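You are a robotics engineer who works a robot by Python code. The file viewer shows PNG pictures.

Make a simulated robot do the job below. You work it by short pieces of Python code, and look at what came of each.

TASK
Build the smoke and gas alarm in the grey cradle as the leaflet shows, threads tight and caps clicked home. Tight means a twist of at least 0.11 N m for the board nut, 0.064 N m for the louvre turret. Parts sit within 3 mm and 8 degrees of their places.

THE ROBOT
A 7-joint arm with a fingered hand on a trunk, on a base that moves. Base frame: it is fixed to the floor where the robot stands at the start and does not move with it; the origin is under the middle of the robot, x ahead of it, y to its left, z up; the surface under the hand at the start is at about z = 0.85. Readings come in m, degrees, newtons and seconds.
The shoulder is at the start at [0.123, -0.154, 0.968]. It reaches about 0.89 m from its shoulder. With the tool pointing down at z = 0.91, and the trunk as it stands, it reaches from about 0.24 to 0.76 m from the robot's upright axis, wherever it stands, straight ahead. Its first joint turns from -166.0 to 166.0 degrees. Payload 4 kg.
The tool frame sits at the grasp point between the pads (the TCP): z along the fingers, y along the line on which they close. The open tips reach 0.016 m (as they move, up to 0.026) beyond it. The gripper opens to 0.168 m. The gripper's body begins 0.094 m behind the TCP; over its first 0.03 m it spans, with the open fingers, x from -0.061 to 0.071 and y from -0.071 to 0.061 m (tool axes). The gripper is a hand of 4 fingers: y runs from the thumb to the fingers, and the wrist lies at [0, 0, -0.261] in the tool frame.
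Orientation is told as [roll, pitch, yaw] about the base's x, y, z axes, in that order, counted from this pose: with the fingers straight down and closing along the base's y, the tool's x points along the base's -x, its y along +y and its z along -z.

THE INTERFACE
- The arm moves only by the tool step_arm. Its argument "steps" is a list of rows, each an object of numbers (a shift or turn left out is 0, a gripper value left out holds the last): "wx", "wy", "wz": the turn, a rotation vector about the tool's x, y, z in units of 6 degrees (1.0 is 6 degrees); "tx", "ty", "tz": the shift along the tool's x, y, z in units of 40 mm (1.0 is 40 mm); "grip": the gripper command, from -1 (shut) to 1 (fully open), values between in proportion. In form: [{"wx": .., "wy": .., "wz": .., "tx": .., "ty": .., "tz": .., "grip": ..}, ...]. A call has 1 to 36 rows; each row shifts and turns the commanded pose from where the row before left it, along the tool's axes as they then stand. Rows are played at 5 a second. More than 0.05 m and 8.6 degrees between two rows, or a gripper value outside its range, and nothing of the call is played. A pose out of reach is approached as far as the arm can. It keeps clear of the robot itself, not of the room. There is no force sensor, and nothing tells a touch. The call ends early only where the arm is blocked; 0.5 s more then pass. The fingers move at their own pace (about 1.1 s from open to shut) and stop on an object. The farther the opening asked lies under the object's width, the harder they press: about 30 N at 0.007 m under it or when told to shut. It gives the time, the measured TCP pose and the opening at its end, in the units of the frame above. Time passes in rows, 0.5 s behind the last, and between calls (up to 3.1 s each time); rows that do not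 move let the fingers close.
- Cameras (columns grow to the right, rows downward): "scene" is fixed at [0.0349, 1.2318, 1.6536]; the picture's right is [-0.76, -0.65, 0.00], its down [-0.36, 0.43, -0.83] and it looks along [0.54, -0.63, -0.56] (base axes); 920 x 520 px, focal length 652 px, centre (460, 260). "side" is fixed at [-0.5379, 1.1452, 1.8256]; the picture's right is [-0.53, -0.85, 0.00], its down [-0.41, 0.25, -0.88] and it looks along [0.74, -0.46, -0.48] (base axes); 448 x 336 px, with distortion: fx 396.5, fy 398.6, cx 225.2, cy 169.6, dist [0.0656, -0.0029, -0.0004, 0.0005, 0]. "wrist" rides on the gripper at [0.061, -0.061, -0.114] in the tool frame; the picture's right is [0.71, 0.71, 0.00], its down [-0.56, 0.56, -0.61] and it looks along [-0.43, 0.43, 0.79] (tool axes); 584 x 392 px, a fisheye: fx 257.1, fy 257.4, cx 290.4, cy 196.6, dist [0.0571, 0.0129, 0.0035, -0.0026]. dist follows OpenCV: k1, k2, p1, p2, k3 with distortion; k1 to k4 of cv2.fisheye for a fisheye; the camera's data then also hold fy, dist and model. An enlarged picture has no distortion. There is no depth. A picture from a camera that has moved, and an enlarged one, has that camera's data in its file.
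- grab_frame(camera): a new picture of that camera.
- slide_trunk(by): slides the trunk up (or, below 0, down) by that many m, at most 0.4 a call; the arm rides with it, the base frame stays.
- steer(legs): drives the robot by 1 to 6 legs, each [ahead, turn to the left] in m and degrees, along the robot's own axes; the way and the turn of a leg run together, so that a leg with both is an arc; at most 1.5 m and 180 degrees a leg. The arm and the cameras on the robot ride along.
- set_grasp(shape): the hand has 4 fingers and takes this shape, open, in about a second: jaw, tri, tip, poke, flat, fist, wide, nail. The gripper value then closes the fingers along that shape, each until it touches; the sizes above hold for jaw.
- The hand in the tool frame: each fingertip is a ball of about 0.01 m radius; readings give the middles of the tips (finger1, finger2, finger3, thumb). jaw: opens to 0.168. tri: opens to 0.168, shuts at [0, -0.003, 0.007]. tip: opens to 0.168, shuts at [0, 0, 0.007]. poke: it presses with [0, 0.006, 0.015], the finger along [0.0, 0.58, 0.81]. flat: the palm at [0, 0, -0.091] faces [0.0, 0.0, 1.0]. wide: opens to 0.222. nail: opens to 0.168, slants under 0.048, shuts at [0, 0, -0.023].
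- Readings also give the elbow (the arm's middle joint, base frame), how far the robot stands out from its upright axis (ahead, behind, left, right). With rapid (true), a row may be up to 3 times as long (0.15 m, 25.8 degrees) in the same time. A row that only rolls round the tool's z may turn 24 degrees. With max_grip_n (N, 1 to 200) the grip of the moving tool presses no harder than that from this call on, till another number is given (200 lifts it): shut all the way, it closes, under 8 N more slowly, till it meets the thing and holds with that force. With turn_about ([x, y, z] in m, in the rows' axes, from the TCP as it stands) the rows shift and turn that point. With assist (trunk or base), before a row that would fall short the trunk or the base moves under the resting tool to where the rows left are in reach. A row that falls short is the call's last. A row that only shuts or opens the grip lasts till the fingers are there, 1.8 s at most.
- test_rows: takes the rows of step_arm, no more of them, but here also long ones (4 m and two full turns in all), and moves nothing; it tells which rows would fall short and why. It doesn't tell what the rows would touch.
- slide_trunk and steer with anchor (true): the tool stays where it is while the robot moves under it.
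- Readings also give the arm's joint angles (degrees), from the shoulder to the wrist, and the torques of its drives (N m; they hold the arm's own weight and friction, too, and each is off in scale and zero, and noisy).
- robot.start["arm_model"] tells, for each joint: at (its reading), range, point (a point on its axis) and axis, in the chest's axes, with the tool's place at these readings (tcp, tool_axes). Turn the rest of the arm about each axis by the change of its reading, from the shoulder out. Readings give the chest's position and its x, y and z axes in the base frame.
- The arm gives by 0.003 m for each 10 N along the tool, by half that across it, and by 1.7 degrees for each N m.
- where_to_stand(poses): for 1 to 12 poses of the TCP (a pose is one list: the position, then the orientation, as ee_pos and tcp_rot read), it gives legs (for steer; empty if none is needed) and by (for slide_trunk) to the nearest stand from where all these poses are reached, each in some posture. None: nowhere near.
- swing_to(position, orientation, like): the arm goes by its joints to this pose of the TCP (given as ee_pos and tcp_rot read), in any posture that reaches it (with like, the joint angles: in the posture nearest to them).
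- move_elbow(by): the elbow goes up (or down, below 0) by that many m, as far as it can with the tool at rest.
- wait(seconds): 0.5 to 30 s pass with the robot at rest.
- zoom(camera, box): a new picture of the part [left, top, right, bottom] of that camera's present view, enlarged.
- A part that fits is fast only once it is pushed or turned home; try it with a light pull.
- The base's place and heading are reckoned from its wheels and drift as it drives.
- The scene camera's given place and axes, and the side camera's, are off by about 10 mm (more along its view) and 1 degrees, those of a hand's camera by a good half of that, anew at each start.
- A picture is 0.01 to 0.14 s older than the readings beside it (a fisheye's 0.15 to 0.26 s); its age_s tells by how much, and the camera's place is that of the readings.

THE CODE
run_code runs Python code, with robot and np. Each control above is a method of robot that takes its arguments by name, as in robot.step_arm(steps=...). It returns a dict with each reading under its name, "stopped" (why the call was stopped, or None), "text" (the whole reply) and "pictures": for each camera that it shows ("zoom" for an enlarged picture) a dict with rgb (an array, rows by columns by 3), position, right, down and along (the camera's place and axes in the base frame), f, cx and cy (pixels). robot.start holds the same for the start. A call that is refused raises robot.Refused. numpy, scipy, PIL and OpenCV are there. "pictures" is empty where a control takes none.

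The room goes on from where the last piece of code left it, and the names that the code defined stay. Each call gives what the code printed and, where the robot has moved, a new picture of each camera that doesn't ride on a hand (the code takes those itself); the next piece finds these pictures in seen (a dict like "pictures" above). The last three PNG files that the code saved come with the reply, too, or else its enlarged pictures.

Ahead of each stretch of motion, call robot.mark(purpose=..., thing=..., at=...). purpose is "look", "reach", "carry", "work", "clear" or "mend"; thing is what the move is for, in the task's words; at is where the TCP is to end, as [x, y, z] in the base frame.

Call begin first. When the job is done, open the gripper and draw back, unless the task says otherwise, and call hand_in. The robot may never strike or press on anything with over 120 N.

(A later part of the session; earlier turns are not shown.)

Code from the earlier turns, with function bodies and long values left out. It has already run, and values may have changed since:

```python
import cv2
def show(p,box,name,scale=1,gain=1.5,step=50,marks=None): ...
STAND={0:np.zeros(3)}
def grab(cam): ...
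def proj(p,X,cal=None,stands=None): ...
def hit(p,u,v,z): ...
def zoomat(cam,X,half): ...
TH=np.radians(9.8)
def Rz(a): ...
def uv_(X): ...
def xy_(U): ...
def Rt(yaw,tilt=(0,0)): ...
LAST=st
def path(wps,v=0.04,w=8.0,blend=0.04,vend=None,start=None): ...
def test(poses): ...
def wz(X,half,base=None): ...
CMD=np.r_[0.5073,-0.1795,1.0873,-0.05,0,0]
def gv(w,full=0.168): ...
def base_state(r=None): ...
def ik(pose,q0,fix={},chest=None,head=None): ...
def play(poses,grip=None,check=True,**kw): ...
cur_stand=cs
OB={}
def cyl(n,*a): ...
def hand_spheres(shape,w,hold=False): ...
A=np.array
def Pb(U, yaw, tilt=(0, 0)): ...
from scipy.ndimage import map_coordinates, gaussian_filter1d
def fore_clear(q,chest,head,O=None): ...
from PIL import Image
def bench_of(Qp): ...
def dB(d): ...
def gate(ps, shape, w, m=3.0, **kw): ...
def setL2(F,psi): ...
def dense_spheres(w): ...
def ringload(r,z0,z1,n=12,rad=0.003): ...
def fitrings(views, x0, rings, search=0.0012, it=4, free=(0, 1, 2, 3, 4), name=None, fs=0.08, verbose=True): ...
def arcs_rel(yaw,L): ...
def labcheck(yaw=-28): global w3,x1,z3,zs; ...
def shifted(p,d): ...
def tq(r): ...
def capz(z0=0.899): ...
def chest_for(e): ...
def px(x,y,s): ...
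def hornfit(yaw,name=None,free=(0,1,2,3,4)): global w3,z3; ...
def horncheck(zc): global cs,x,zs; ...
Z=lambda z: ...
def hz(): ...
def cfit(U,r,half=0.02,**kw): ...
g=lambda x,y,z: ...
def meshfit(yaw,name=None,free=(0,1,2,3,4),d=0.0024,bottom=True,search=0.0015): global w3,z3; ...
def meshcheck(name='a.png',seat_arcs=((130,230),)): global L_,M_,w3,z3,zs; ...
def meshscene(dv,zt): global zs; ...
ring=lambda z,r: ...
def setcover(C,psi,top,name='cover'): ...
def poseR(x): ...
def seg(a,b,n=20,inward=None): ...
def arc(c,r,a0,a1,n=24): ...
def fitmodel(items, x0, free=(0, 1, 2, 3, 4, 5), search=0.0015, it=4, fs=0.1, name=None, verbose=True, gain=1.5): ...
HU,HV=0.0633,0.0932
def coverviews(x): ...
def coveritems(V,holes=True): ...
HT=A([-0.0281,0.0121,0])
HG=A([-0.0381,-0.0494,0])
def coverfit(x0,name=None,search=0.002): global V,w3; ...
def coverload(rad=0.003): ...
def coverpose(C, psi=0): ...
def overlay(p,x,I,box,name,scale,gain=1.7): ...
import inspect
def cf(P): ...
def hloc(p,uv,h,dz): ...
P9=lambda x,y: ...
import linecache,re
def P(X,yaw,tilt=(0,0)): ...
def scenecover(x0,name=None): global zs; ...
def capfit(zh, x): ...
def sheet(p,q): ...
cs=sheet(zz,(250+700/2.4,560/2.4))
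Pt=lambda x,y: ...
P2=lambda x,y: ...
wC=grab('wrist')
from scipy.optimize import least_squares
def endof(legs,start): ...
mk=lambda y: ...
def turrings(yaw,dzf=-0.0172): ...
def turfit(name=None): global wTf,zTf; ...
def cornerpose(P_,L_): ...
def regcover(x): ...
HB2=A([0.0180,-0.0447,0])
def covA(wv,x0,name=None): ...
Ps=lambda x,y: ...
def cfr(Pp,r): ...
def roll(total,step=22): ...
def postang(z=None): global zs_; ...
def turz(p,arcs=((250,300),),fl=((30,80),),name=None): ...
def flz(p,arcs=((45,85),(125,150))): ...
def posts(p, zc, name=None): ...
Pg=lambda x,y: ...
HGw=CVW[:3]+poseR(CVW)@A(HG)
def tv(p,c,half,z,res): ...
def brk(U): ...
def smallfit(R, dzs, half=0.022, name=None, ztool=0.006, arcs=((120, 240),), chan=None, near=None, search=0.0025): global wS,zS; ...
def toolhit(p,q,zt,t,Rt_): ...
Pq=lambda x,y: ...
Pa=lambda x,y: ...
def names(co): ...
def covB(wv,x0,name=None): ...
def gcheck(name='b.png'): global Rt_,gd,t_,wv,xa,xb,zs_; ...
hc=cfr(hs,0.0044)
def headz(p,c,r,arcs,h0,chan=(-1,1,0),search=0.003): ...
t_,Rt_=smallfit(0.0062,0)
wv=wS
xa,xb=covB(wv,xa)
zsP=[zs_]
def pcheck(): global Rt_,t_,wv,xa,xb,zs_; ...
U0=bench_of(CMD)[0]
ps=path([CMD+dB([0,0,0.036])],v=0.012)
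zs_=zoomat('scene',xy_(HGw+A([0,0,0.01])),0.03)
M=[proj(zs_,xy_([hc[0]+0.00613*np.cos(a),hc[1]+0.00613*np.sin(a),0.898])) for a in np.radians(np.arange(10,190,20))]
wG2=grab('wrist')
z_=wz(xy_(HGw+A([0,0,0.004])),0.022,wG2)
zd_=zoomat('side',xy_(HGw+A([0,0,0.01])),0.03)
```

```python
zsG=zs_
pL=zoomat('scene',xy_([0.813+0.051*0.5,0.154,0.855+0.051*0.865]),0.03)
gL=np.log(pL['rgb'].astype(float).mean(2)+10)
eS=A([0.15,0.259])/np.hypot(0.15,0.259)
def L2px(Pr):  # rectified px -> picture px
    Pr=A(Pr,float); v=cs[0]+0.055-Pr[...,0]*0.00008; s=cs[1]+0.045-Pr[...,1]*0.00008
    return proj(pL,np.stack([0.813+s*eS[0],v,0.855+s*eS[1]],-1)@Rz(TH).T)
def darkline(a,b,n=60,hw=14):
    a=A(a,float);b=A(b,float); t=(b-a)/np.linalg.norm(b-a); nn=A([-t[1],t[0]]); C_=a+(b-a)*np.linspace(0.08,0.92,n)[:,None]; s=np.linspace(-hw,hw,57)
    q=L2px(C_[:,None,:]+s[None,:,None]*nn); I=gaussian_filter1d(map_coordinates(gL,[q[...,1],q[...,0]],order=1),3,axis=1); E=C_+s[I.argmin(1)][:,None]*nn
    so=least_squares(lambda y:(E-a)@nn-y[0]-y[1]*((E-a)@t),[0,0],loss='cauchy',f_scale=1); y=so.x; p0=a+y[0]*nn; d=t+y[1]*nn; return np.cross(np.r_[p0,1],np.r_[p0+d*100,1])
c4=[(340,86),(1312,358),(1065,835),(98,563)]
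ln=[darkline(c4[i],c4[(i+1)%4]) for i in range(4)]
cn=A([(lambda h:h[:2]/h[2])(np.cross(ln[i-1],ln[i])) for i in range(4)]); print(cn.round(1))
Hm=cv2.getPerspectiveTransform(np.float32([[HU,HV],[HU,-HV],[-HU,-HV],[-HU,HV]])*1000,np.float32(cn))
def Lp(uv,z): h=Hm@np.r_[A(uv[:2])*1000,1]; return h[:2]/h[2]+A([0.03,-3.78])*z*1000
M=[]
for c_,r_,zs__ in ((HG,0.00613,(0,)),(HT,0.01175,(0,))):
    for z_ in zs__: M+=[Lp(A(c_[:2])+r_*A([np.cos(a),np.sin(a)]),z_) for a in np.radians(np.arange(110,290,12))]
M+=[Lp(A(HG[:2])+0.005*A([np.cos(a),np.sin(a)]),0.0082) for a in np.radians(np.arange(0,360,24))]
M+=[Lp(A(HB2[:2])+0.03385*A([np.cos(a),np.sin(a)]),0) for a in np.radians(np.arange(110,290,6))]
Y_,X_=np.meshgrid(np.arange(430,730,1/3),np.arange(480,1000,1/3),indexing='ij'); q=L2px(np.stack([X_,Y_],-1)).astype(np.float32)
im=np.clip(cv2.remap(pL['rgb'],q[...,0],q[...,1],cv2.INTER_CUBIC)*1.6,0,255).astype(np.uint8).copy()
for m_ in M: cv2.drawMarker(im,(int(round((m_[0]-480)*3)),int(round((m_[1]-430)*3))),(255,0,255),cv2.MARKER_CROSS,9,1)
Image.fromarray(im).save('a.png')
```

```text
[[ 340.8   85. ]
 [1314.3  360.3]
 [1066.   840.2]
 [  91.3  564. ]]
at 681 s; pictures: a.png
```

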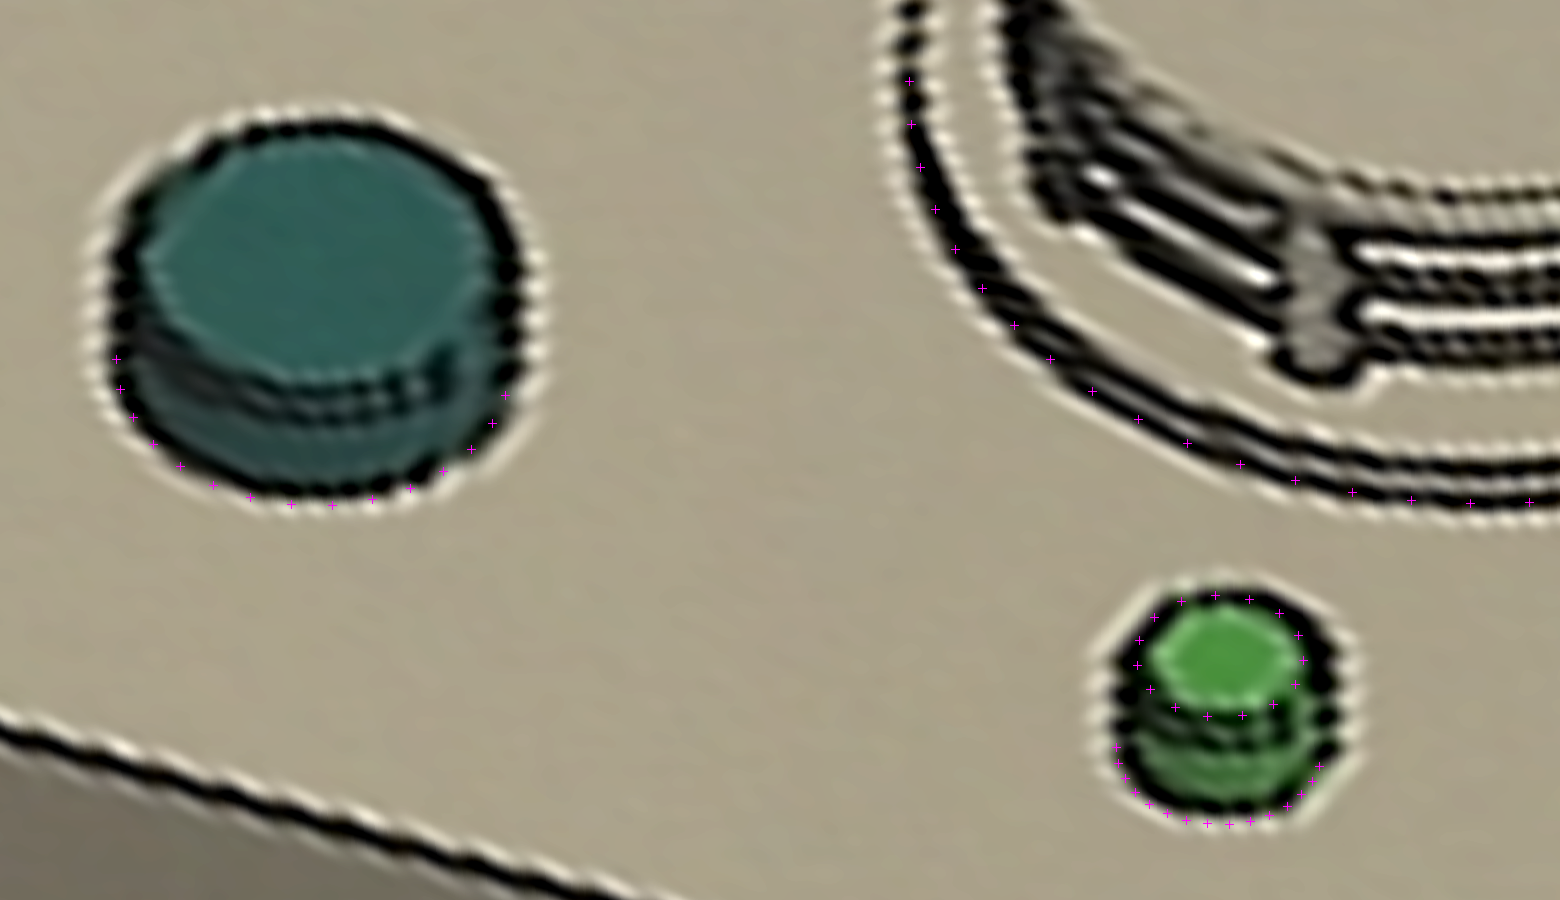

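```python
cyl('greenS',HGw[0],HGw[1],0.0062,0.9063)
zte=zoomat('scene',xy_([0.92,-0.176,0.86]),0.02); show(zte,[380,190,560,330],'a.png',scale=7,gain=1.6,step=20)
zte2=zoomat('side',xy_([0.92,-0.176,0.86]),0.02); show(zte2,[150,110,300,230],'b.png',scale=7,gain=1.6,step=20)
zte3=zoomat('scene',xy_([0.85,-0.15,0.97]),0.17)
M=[proj(zte3,xy_(q_)) for q_ in ([0.670,-0.173,0.855],[0.82,-0.173,1.115],[0.813,-0.04,0.855],[0.963,-0.04,1.114])]
show(zte3,[100,0,820,520],'c.png',scale=2,gain=1.5,marks=M)
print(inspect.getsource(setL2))
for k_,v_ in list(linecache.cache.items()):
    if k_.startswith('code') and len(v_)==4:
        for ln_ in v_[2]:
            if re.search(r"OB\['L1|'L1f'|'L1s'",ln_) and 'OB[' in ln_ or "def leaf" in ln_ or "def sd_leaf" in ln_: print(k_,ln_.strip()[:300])
```

```text
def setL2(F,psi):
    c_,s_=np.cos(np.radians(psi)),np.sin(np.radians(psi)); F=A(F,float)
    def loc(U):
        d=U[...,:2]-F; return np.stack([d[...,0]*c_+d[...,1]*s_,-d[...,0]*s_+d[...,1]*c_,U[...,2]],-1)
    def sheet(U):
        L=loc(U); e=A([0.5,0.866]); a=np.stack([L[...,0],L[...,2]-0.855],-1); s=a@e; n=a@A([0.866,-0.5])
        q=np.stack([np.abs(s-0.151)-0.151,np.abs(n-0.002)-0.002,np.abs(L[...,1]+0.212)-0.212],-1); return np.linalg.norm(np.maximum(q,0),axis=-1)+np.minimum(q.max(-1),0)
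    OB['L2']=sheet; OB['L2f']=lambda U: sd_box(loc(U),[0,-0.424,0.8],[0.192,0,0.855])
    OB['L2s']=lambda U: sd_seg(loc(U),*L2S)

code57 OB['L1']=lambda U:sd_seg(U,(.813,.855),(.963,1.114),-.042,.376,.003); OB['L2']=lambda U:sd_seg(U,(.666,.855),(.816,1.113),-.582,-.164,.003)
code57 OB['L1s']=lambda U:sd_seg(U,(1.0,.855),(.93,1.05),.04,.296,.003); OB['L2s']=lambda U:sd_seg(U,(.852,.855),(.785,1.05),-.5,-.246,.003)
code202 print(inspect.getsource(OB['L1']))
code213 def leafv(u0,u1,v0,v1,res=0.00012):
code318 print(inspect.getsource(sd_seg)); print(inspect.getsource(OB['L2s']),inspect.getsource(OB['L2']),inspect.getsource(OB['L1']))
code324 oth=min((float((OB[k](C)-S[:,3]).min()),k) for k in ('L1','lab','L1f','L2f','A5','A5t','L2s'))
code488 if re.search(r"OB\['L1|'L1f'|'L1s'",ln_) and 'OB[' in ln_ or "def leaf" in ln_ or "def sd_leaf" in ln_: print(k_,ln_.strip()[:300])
at 681 s; pictures: a.png, b.png, c.png
```

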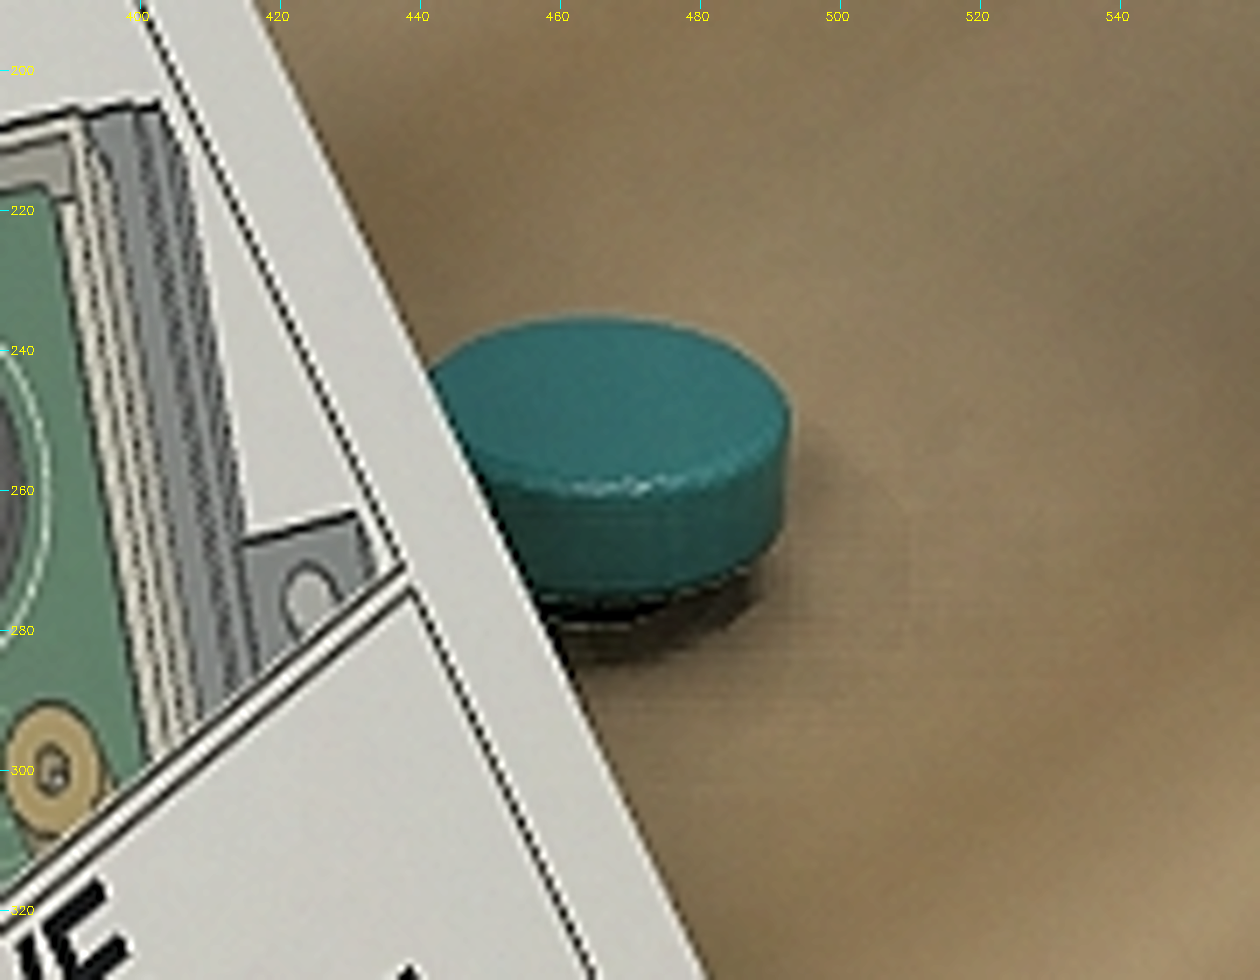

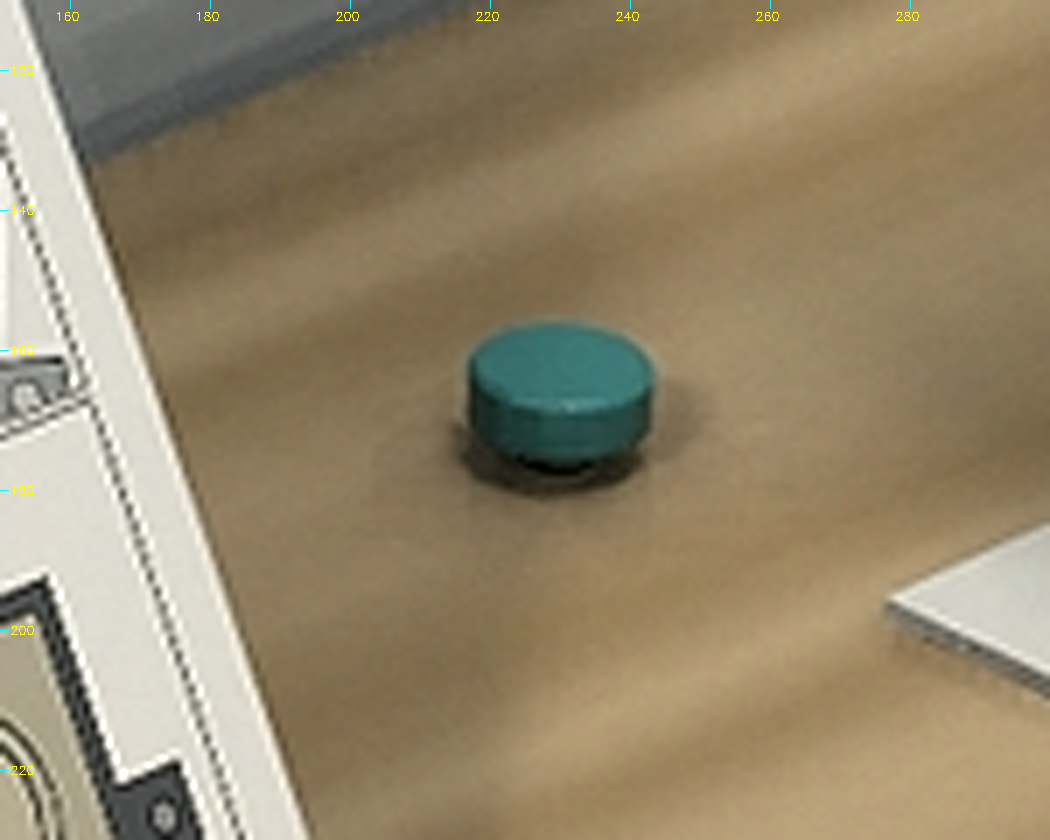

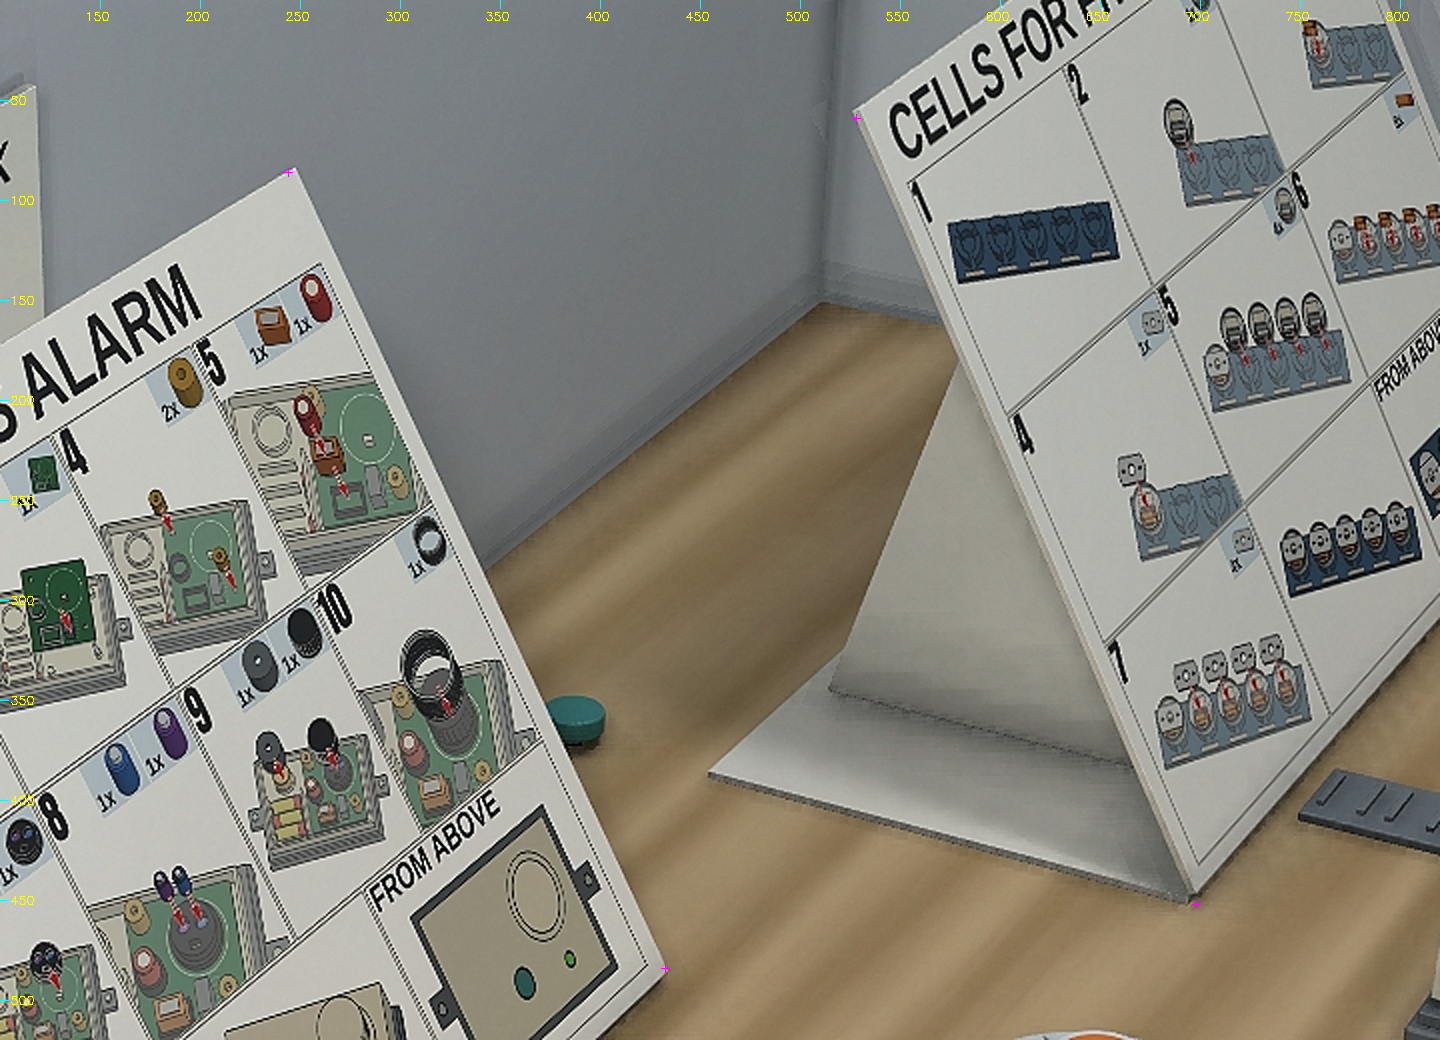

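```python
Pz=lambda x,y:((x+.5)/2-.5+100,(y+.5)/2-.5)
print('L2 foot back-left',uv_(hit(zte3,*Pz(709,779),0.8515)).round(4),'L2 front-left',uv_(hit(zte3,*Pz(1192,902),0.8515)).round(4),'L1 front-right',uv_(hit(zte3,*Pz(667,972),0.8555)).round(4))
zsd=zoomat('side',xy_([0.85,-0.13,0.97]),0.19)
M=[proj(zsd,xy_(q_)) for q_ in ([0.670,-0.173,0.855],[0.82,-0.173,1.115],[0.813,-0.04,0.855],[0.963,-0.04,1.114])]
show(zsd,[0,0,2000,2000],'a.png',scale=3,gain=1.4,marks=M)
M=[proj(wC,xy_(q_)) for q_ in ([0.670,-0.173,0.855],[0.72,-0.173,0.9416],[0.813,-0.04,0.855],[0.863,-0.04,0.9416])]
show(wC,[380,170,584,330],'b.png',scale=7,gain=1.3,marks=M)
Pe=lambda x,y:((x+.5)/7-.5+380,(y+.5)/7-.5+190)
tq=[(432,372),(500,330),(600,316),(700,332),(770,372),(792,420)]; bq=[(540,594),(600,599),(680,590),(750,562),(783,520)]
for z_ in (0.865,0.867,0.869): print(z_,cfr(A([uv_(hit(zte,*Pe(*q_),z_))[:2] for q_ in tq]),0.011).round(4),'bottom',cfr(A([uv_(hit(zte,*Pe(*q_),z_-0.008))[:2] for q_ in bq]),0.0117).round(4))
print('stem near',uv_(hit(zte,*Pe(600,622),0.8515)).round(4))
```

```text
L2 foot back-left [ 0.8631 -0.179   0.8515] L2 front-left [ 0.6737 -0.1799  0.8515] L1 front-right [ 0.811  -0.0373  0.8555]
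0.865 [ 0.9211 -0.1818] bottom [ 0.9214 -0.1813]
0.867 [ 0.9193 -0.1783] bottom [ 0.9198 -0.1778]
0.869 [ 0.9176 -0.1747] bottom [ 0.9181 -0.1744]
stem near [ 0.9191 -0.1777  0.8515]
at 681 s; pictures: a.png, b.png
```

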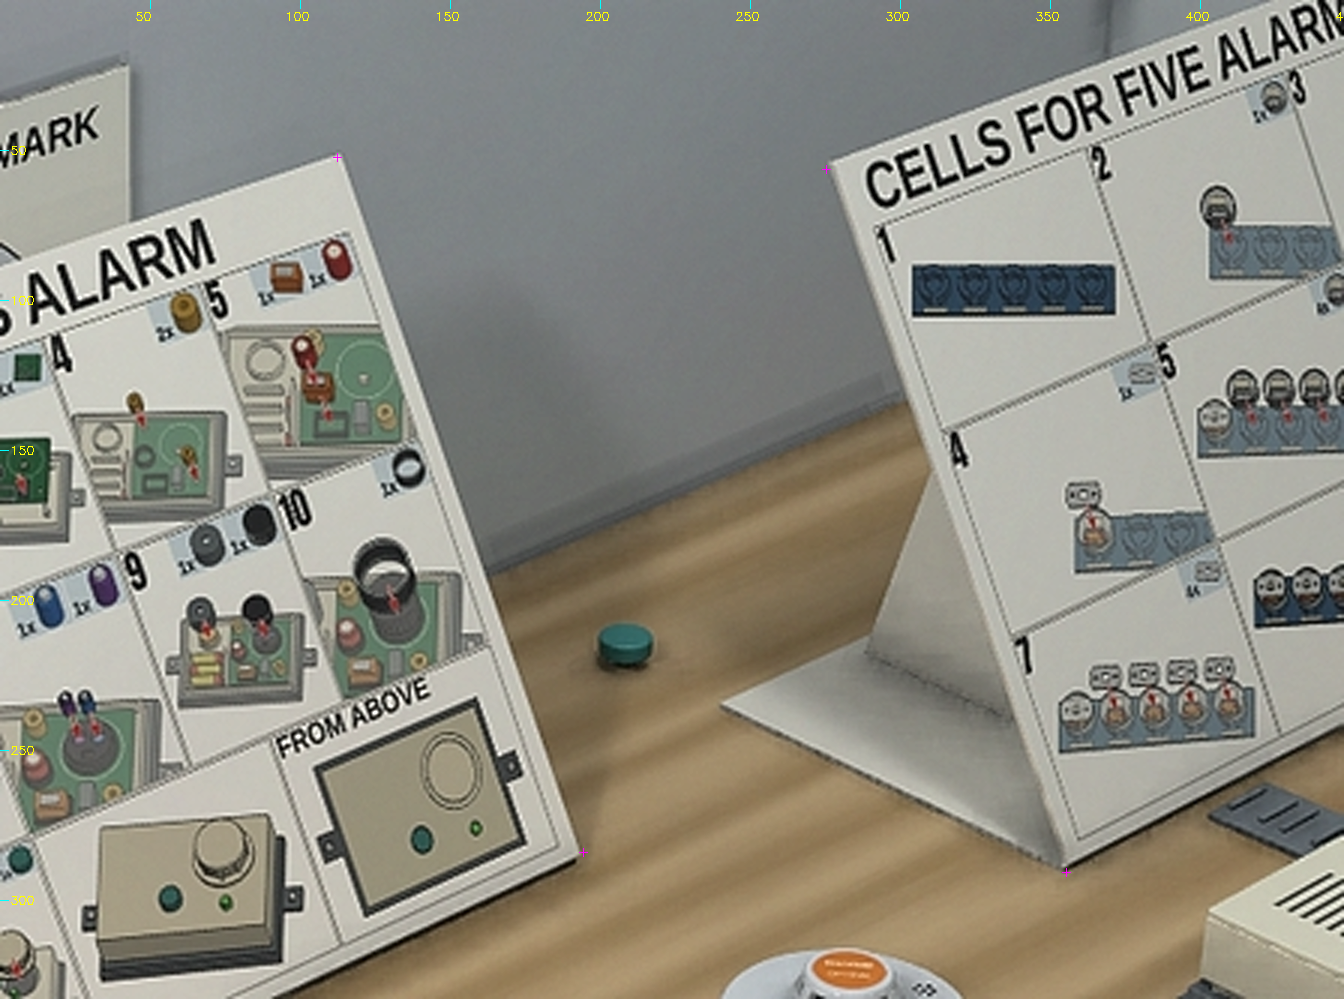

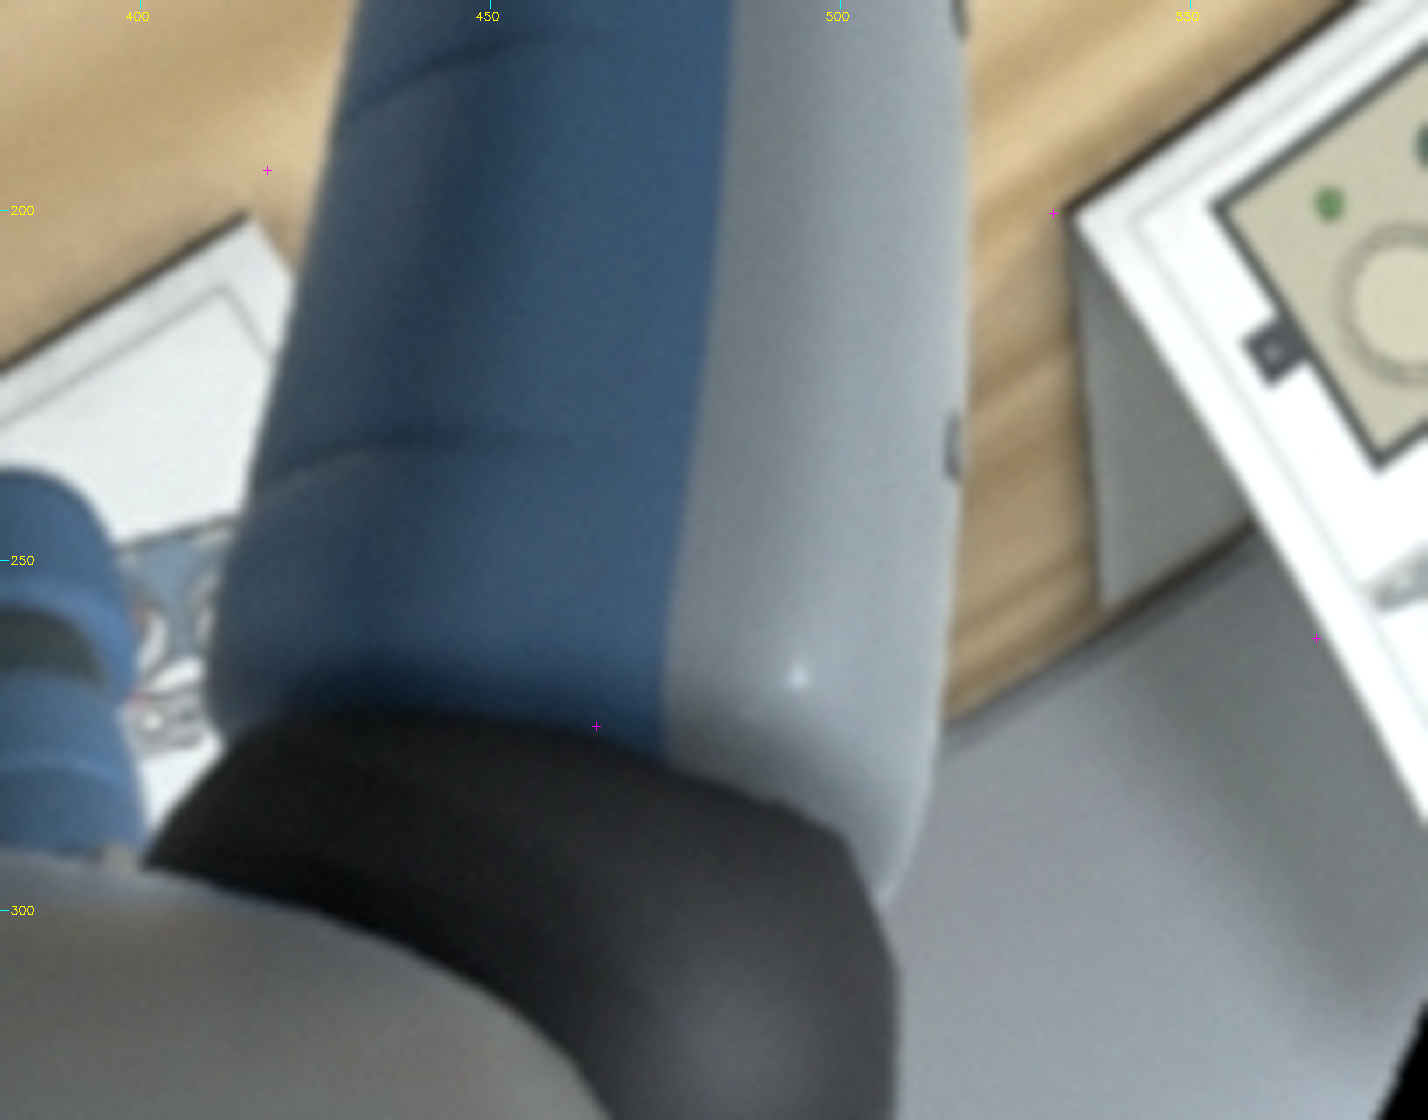

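```python
TE=A([0.9213,-0.182,0.865]); OB.pop('teal',None)
from scipy.optimize import minimize
def dense(W,n=14):
    W=A(W); return np.vstack([W[i]+(W[i+1]-W[i])*np.linspace(0,1,n,endpoint=False)[:,None] for i in range(len(W)-1)]+[W[-1:]])
Sx,Nx=hand_spheres('jaw',0.036)
keys=['L1','L2','L2f','L1f','L2s','L1s','back','A5','A5t','turB','cover','greenS','trayR']
def cl_(w):
    C=w[:3]+Sx[:,:3]@(Rz(-TH)@Rt(w[3])).T
    return min((OB[k](C)-Sx[:,3]).min() for k in keys)
U0=bench_of(CMD)[0]; print(U0)
res=[]
for yT in (-120,-45,-30):
  for z0 in (0.94,1.02):
    end=A([TE[0]-0.003,TE[1]+0.003,0.895,yT]); st_=A([0.50,-0.235,0.96,-118])
    def Wof(y): return [st_,A([y[0],y[1],y[2],y[3]*1000]),A([y[4],y[5],y[6],y[7]*1000]),A([y[8],y[9],y[10],y[11]*1000]),end]
    def cost(y):
        W=Wof(y); D=dense(W,7); c=A([cl_(w) for w in D]); L=np.linalg.norm(np.diff(A(W)[:,:3],axis=0),axis=1).sum(); Y=np.abs(np.diff(A(W)[:,3])).sum()
        return (np.maximum(0.028-c,0)**2).sum()*400+L*0.25+Y*0.0001
    y0=A([0.66,-0.08,z0,(yT-118)/2000,0.80,-0.095,z0,yT/1000,0.885,-0.15,z0-0.02,yT/1000])
    so=minimize(cost,y0,method='Powell',options=dict(maxfev=500,xtol=1e-2,ftol=1e-3,direc=np.eye(12)*0.01))
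    W=Wof(so.x); c=A([cl_(w) for w in dense(W)]); print(yT,z0,'min',round(c.min()*1000,1),'cost',round(so.fun,3),A(W)[1:4].round(3).tolist()); res.append(W)
```

```text
[ 0.47031384 -0.27333343  0.9427    ]
-120 0.94 min 22.3 cost 0.193 [[0.716, -0.05, 0.972, -95.555], [0.837, -0.094, 0.957, -68.901], [0.92, -0.171, 0.9, -43.503]]
-120 1.02 min 21.6 cost 0.187 [[0.806, -0.066, 1.027, -88.462], [0.858, -0.085, 1.037, -87.731], [0.909, -0.158, 1.031, -87.074]]
-45 0.94 min 20.7 cost 0.21 [[0.727, -0.042, 0.964, -99.969], [0.823, -0.097, 0.939, -62.105], [0.923, -0.149, 0.88, -29.279]]
-45 1.02 min 24.5 cost 0.174 [[0.699, -0.055, 1.009, -49.059], [0.875, -0.108, 1.04, -56.112], [0.929, -0.137, 0.942, -40.661]]
-30 0.94 min 22.1 cost 0.187 [[0.616, -0.058, 0.962, -118.002], [0.829, -0.092, 0.951, -159.902], [0.911, -0.161, 0.908, -85.444]]
-30 1.02 min 17.1 cost 0.289 [[0.795, -0.064, 1.046, 30.305], [0.855, -0.077, 1.061, 8.462], [0.906, -0.146, 1.025, -134.874]]
at 681 s; pictures: none, as the robot has not moved
```

```python
YT=-80
end=A([TE[0]-0.002,TE[1]+0.004,0.897,YT]); st_=A([0.50,-0.225,0.96,-112])
def Wof(y): return [st_,A([y[0],y[1],y[2],YT]),A([y[3],y[4],y[5],YT]),A([y[6],y[7],y[8],YT]),end]
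def cost(y):
    W=Wof(y); D=dense(W,8); c=A([cl_(w) for w in D]); L=np.linalg.norm(np.diff(A(W)[:,:3],axis=0),axis=1).sum()
    return (np.maximum(0.028-c,0)**2).sum()*400+L*0.3
so=minimize(cost,[0.73,-0.055,0.98,0.845,-0.092,0.98,0.915,-0.16,0.935],method='Powell',options=dict(maxfev=900,xtol=1e-2,ftol=1e-4,direc=np.eye(9)*0.01))
WT=Wof(so.x); print(A(WT).round(3),round(min(cl_(w) for w in dense(WT))*1000,1))
ps=path([Pb(w[:3],w[3]) for w in WT],v=0.032,w=8,blend=0.03); print(len(ps))
gate(ps,'jaw',0.036,m=3,n=5); _=test(ps)
q_=A(LAST['joint angles'],float); c_,h_=base_state()
for Q_ in ps[-12:]+[Pb([TE[0],TE[1],0.8695],YT)]:
    U_=bench_of(Q_)[0]; dist=np.hypot(U_[0]-0.26,U_[1]+0.149); j2=np.interp(dist,[0.45,0.55,0.642,0.666],[-85,-72,-52,-38])
    q_,e_=ik(Q_,q_,fix={1:j2}); print(U_.round(3),q_.round(0),round(e_,2),fore_clear(q_,c_,h_))
```

```text
[[ 5.000e-01 -2.250e-01  9.600e-01 -1.120e+02]
 [ 7.810e-01 -6.400e-02  1.004e+00 -8.000e+01]
 [ 8.530e-01 -9.000e-02  1.000e+00 -8.000e+01]
 [ 9.060e-01 -1.910e-01  8.970e-01 -8.000e+01]
 [ 9.190e-01 -1.780e-01  8.970e-01 -8.000e+01]] 15.9
22
clearance [(10.6, 'turB', 'f29', 2), (15.9, 'L2', 'palm', 67), (18.1, 'L1', 'f13', 69), (24.9, 'greenS', 'f39', 3), (26.6, 'turF', 'f29', 0)]
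every row is in reach
fingertips at the last pose, as now bent (base frame): [[0.927, -0.052, 0.891], [0.949, -0.069, 0.891], [0.932, -0.091, 0.891], [0.91, -0.074, 0.891]]
[ 0.718 -0.1    0.994] [ 57. -84.  22.  89.  -0.  68.  34.] 0.0 [244, 134]
[ 0.745 -0.085  0.998] [ 53. -80.  27.  82.  -0.  71.  31.] 0.0 [220, 131]
[ 0.772 -0.072  1.002] [ 50. -76.  31.  74.  -0.  75.  28.] 0.0 [198, 131]
[ 0.802 -0.072  1.003] [ 48. -72.  37.  65.  -0.  78.  24.] 0.0 [179, 127]
[ 0.831 -0.083  1.001] [ 45. -67.  41.  58.  -0.  81.  22.] 0.0 [165, 122]
[ 0.854 -0.098  0.991] [ 43. -62.  46.  53.  -0.  82.  19.] 0.0 [145, 110]
[ 0.867 -0.118  0.972] [ 43. -59.  48.  52.  -0.  80.  16.] 0.0 [124, 89]
[ 0.878 -0.138  0.951] [ 44. -57.  51.  51.  -0.  78.  14.] 0.0 [109, 70]
[ 0.888 -0.158  0.931] [ 44. -55.  54.  50.  -0.  76.  11.] 0.0 [103, 53]
[ 0.899 -0.178  0.91 ] [ 44. -52.  57.  48.  -0.  75.   9.] 0.0 [105, 37]
[ 0.912 -0.185  0.897] [ 39. -46.  59.  48.  -0.  74.   7.] 0.0 [105, 30]
[ 0.919 -0.178  0.897] [ 35. -42.  59.  48.  -0.  74.   7.] 0.0 [96, 32]
[ 0.921 -0.182  0.87 ] [ 34. -40.  61.  49.  -0.  70.   6.] 0.0 [97, 12]
at 681 s; pictures: scene, side
```

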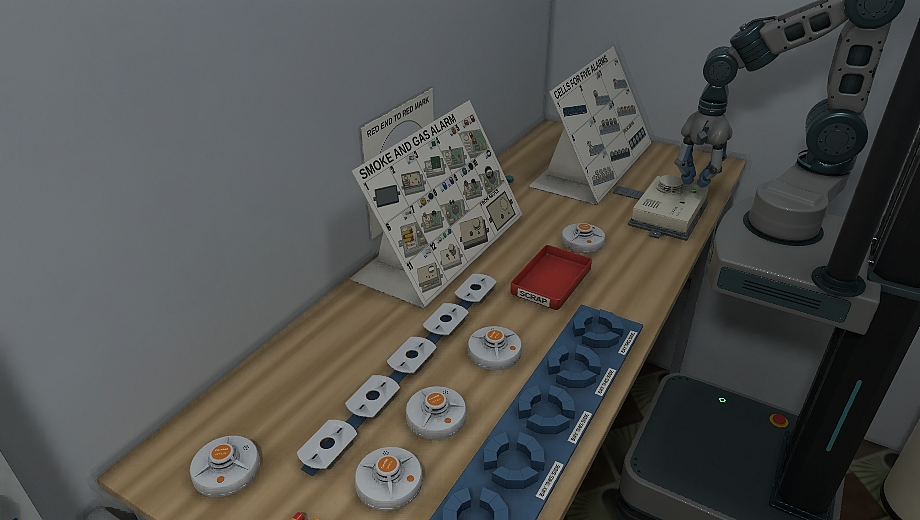

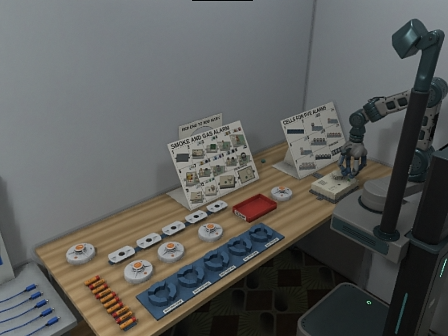

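```python
best=None
for YT in (-88,-80,-72,-64):
  for v2 in (-0.088,-0.096):
    for u2 in (0.845,0.86):
        WT=[st_,A([0.765,-0.068,0.995,YT]),A([u2,v2,1.0,YT]),A([0.905,-0.16,0.945,YT]),A([TE[0]-0.002,TE[1]+0.004,0.897,YT])]
        ps=path([Pb(w[:3],w[3]) for w in WT],v=0.012,w=8,blend=0.03)
        c=min(cl_(np.r_[bench_of(Q_)[0],Q_[3]+np.degrees(STAND[cur_stand][2])]) for Q_ in ps[12:])
        print(YT,u2,v2,round(c*1000,1),end=' | ')
        if best is None or c>best[0]: best=(c,WT)
  print()
print(best)
```

```text
-88 0.845 -0.088 13.0 | -88 0.86 -0.088 8.2 | -88 0.845 -0.096 13.5 | -88 0.86 -0.096 11.4 | 
-80 0.845 -0.088 15.6 | -80 0.86 -0.088 13.0 | -80 0.845 -0.096 11.8 | -80 0.86 -0.096 16.1 | 
-72 0.845 -0.088 15.5 | -72 0.86 -0.088 19.1 | -72 0.845 -0.096 11.5 | -72 0.86 -0.096 17.6 | 
-64 0.845 -0.088 16.0 | -64 0.86 -0.088 15.7 | -64 0.845 -0.096 11.5 | -64 0.86 -0.096 17.6 | 
(np.float64(0.01911347492523794), [array([   0.5  ,   -0.225,    0.96 , -112.   ]), array([ 7.65e-01, -6.80e-02,  9.95e-01, -7.20e+01]), array([  0.86 ,  -0.088,   1.   , -72.   ]), array([  0.905,  -0.16 ,   0.945, -72.   ]), array([  0.9193,  -0.178 ,   0.897 , -72.    ])])
at 681 s; pictures: none, as the robot has not moved
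```

```python
YT=-72; WT=best[1]
pa=path([Pb(w[:3],w[3]) for w in WT[:2]],v=0.04,w=8,blend=0.03,vend=[0.8,0.65])
pb=path([Pb(w[:3],w[3]) for w in WT],v=0.024,w=8,blend=0.03)
# one smooth run: quick in the open, slower between the stands
full=path([Pb(w[:3],w[3]) for w in WT],v=0.002,w=0.5,blend=0.03); full=[CMD.copy()]+full
S_=np.r_[0,np.cumsum([max(np.linalg.norm((b-a)[:3]),abs(b[3]-a[3])*0.005) for a,b in zip(full[:-1],full[1:])])]
def resample(full,S_,speed):
    s=0;out=[];k=0
    while s<S_[-1]-1e-6:
        Q_=A([np.interp(s,S_,A(full)[:,j]) for j in range(6)]); st=min(speed(bench_of(Q_)[0]),0.014*(k+1),max(0.004,0.6*(S_[-1]-s))); s=min(s+st,S_[-1]); k+=1
        out.append(A([np.interp(s,S_,A(full)[:,j]) for j in range(6)]))
    return out
spd=lambda U:np.interp(U[0],[0.68,0.78],[0.04,0.022])
ps=resample(full,S_,spd); print(len(ps))
gate(ps,'jaw',0.036,m=8,n=5)
robot.mark(purpose='reach',thing='teal button',at=[float(a) for a in xy_([TE[0],TE[1],0.87])])
r=play(ps+[ps[-1]],grip=gv(0.036))
print(fore_clear(A(LAST['joint angles']),*base_state()))
wE=grab('wrist'); show(wE,[0,0,584,392],'a.png',scale=2,gain=1.2)
zE=wz(xy_(TE-A([0,0,0.004])),0.035,wE); show(zE,[0,0,2000,2000],'b.png',scale=2,gain=1.5)
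zk=zoomat('side',xy_([0.84,-0.175,1.11]),0.1); show(zk,[0,0,2000,2000],'c.png',scale=3,gain=1.4)
```

```text
24
clearance [(10.6, 'turB', 'f29', 1), (18.8, 'L1', 'f13', 67), (21.4, 'L2', 'palm', 63), (24.9, 'greenS', 'f39', 3), (26.7, 'turF', 'f29', 0)]
t 685.9 stopped None ee [0.9284, -0.0719, 0.8984] [0.2, -0.3, -75.4] w 0.034 
 q [36.9, -44.4, 59.8, 45.2, 0.7, 74.9, -1.1] tau [0.69, -0.43, -18.22, -5.65, 0.03, -0.1, -0.03] chest [0.21, -0.1223, 1.0983]
 meas-cmd mm [-0.9  0.1  1.4] deg [-0.12 -0.24 -0.27]
[94, 32]
at 686 s; pictures: scene, side, a.png, b.png, c.png
```

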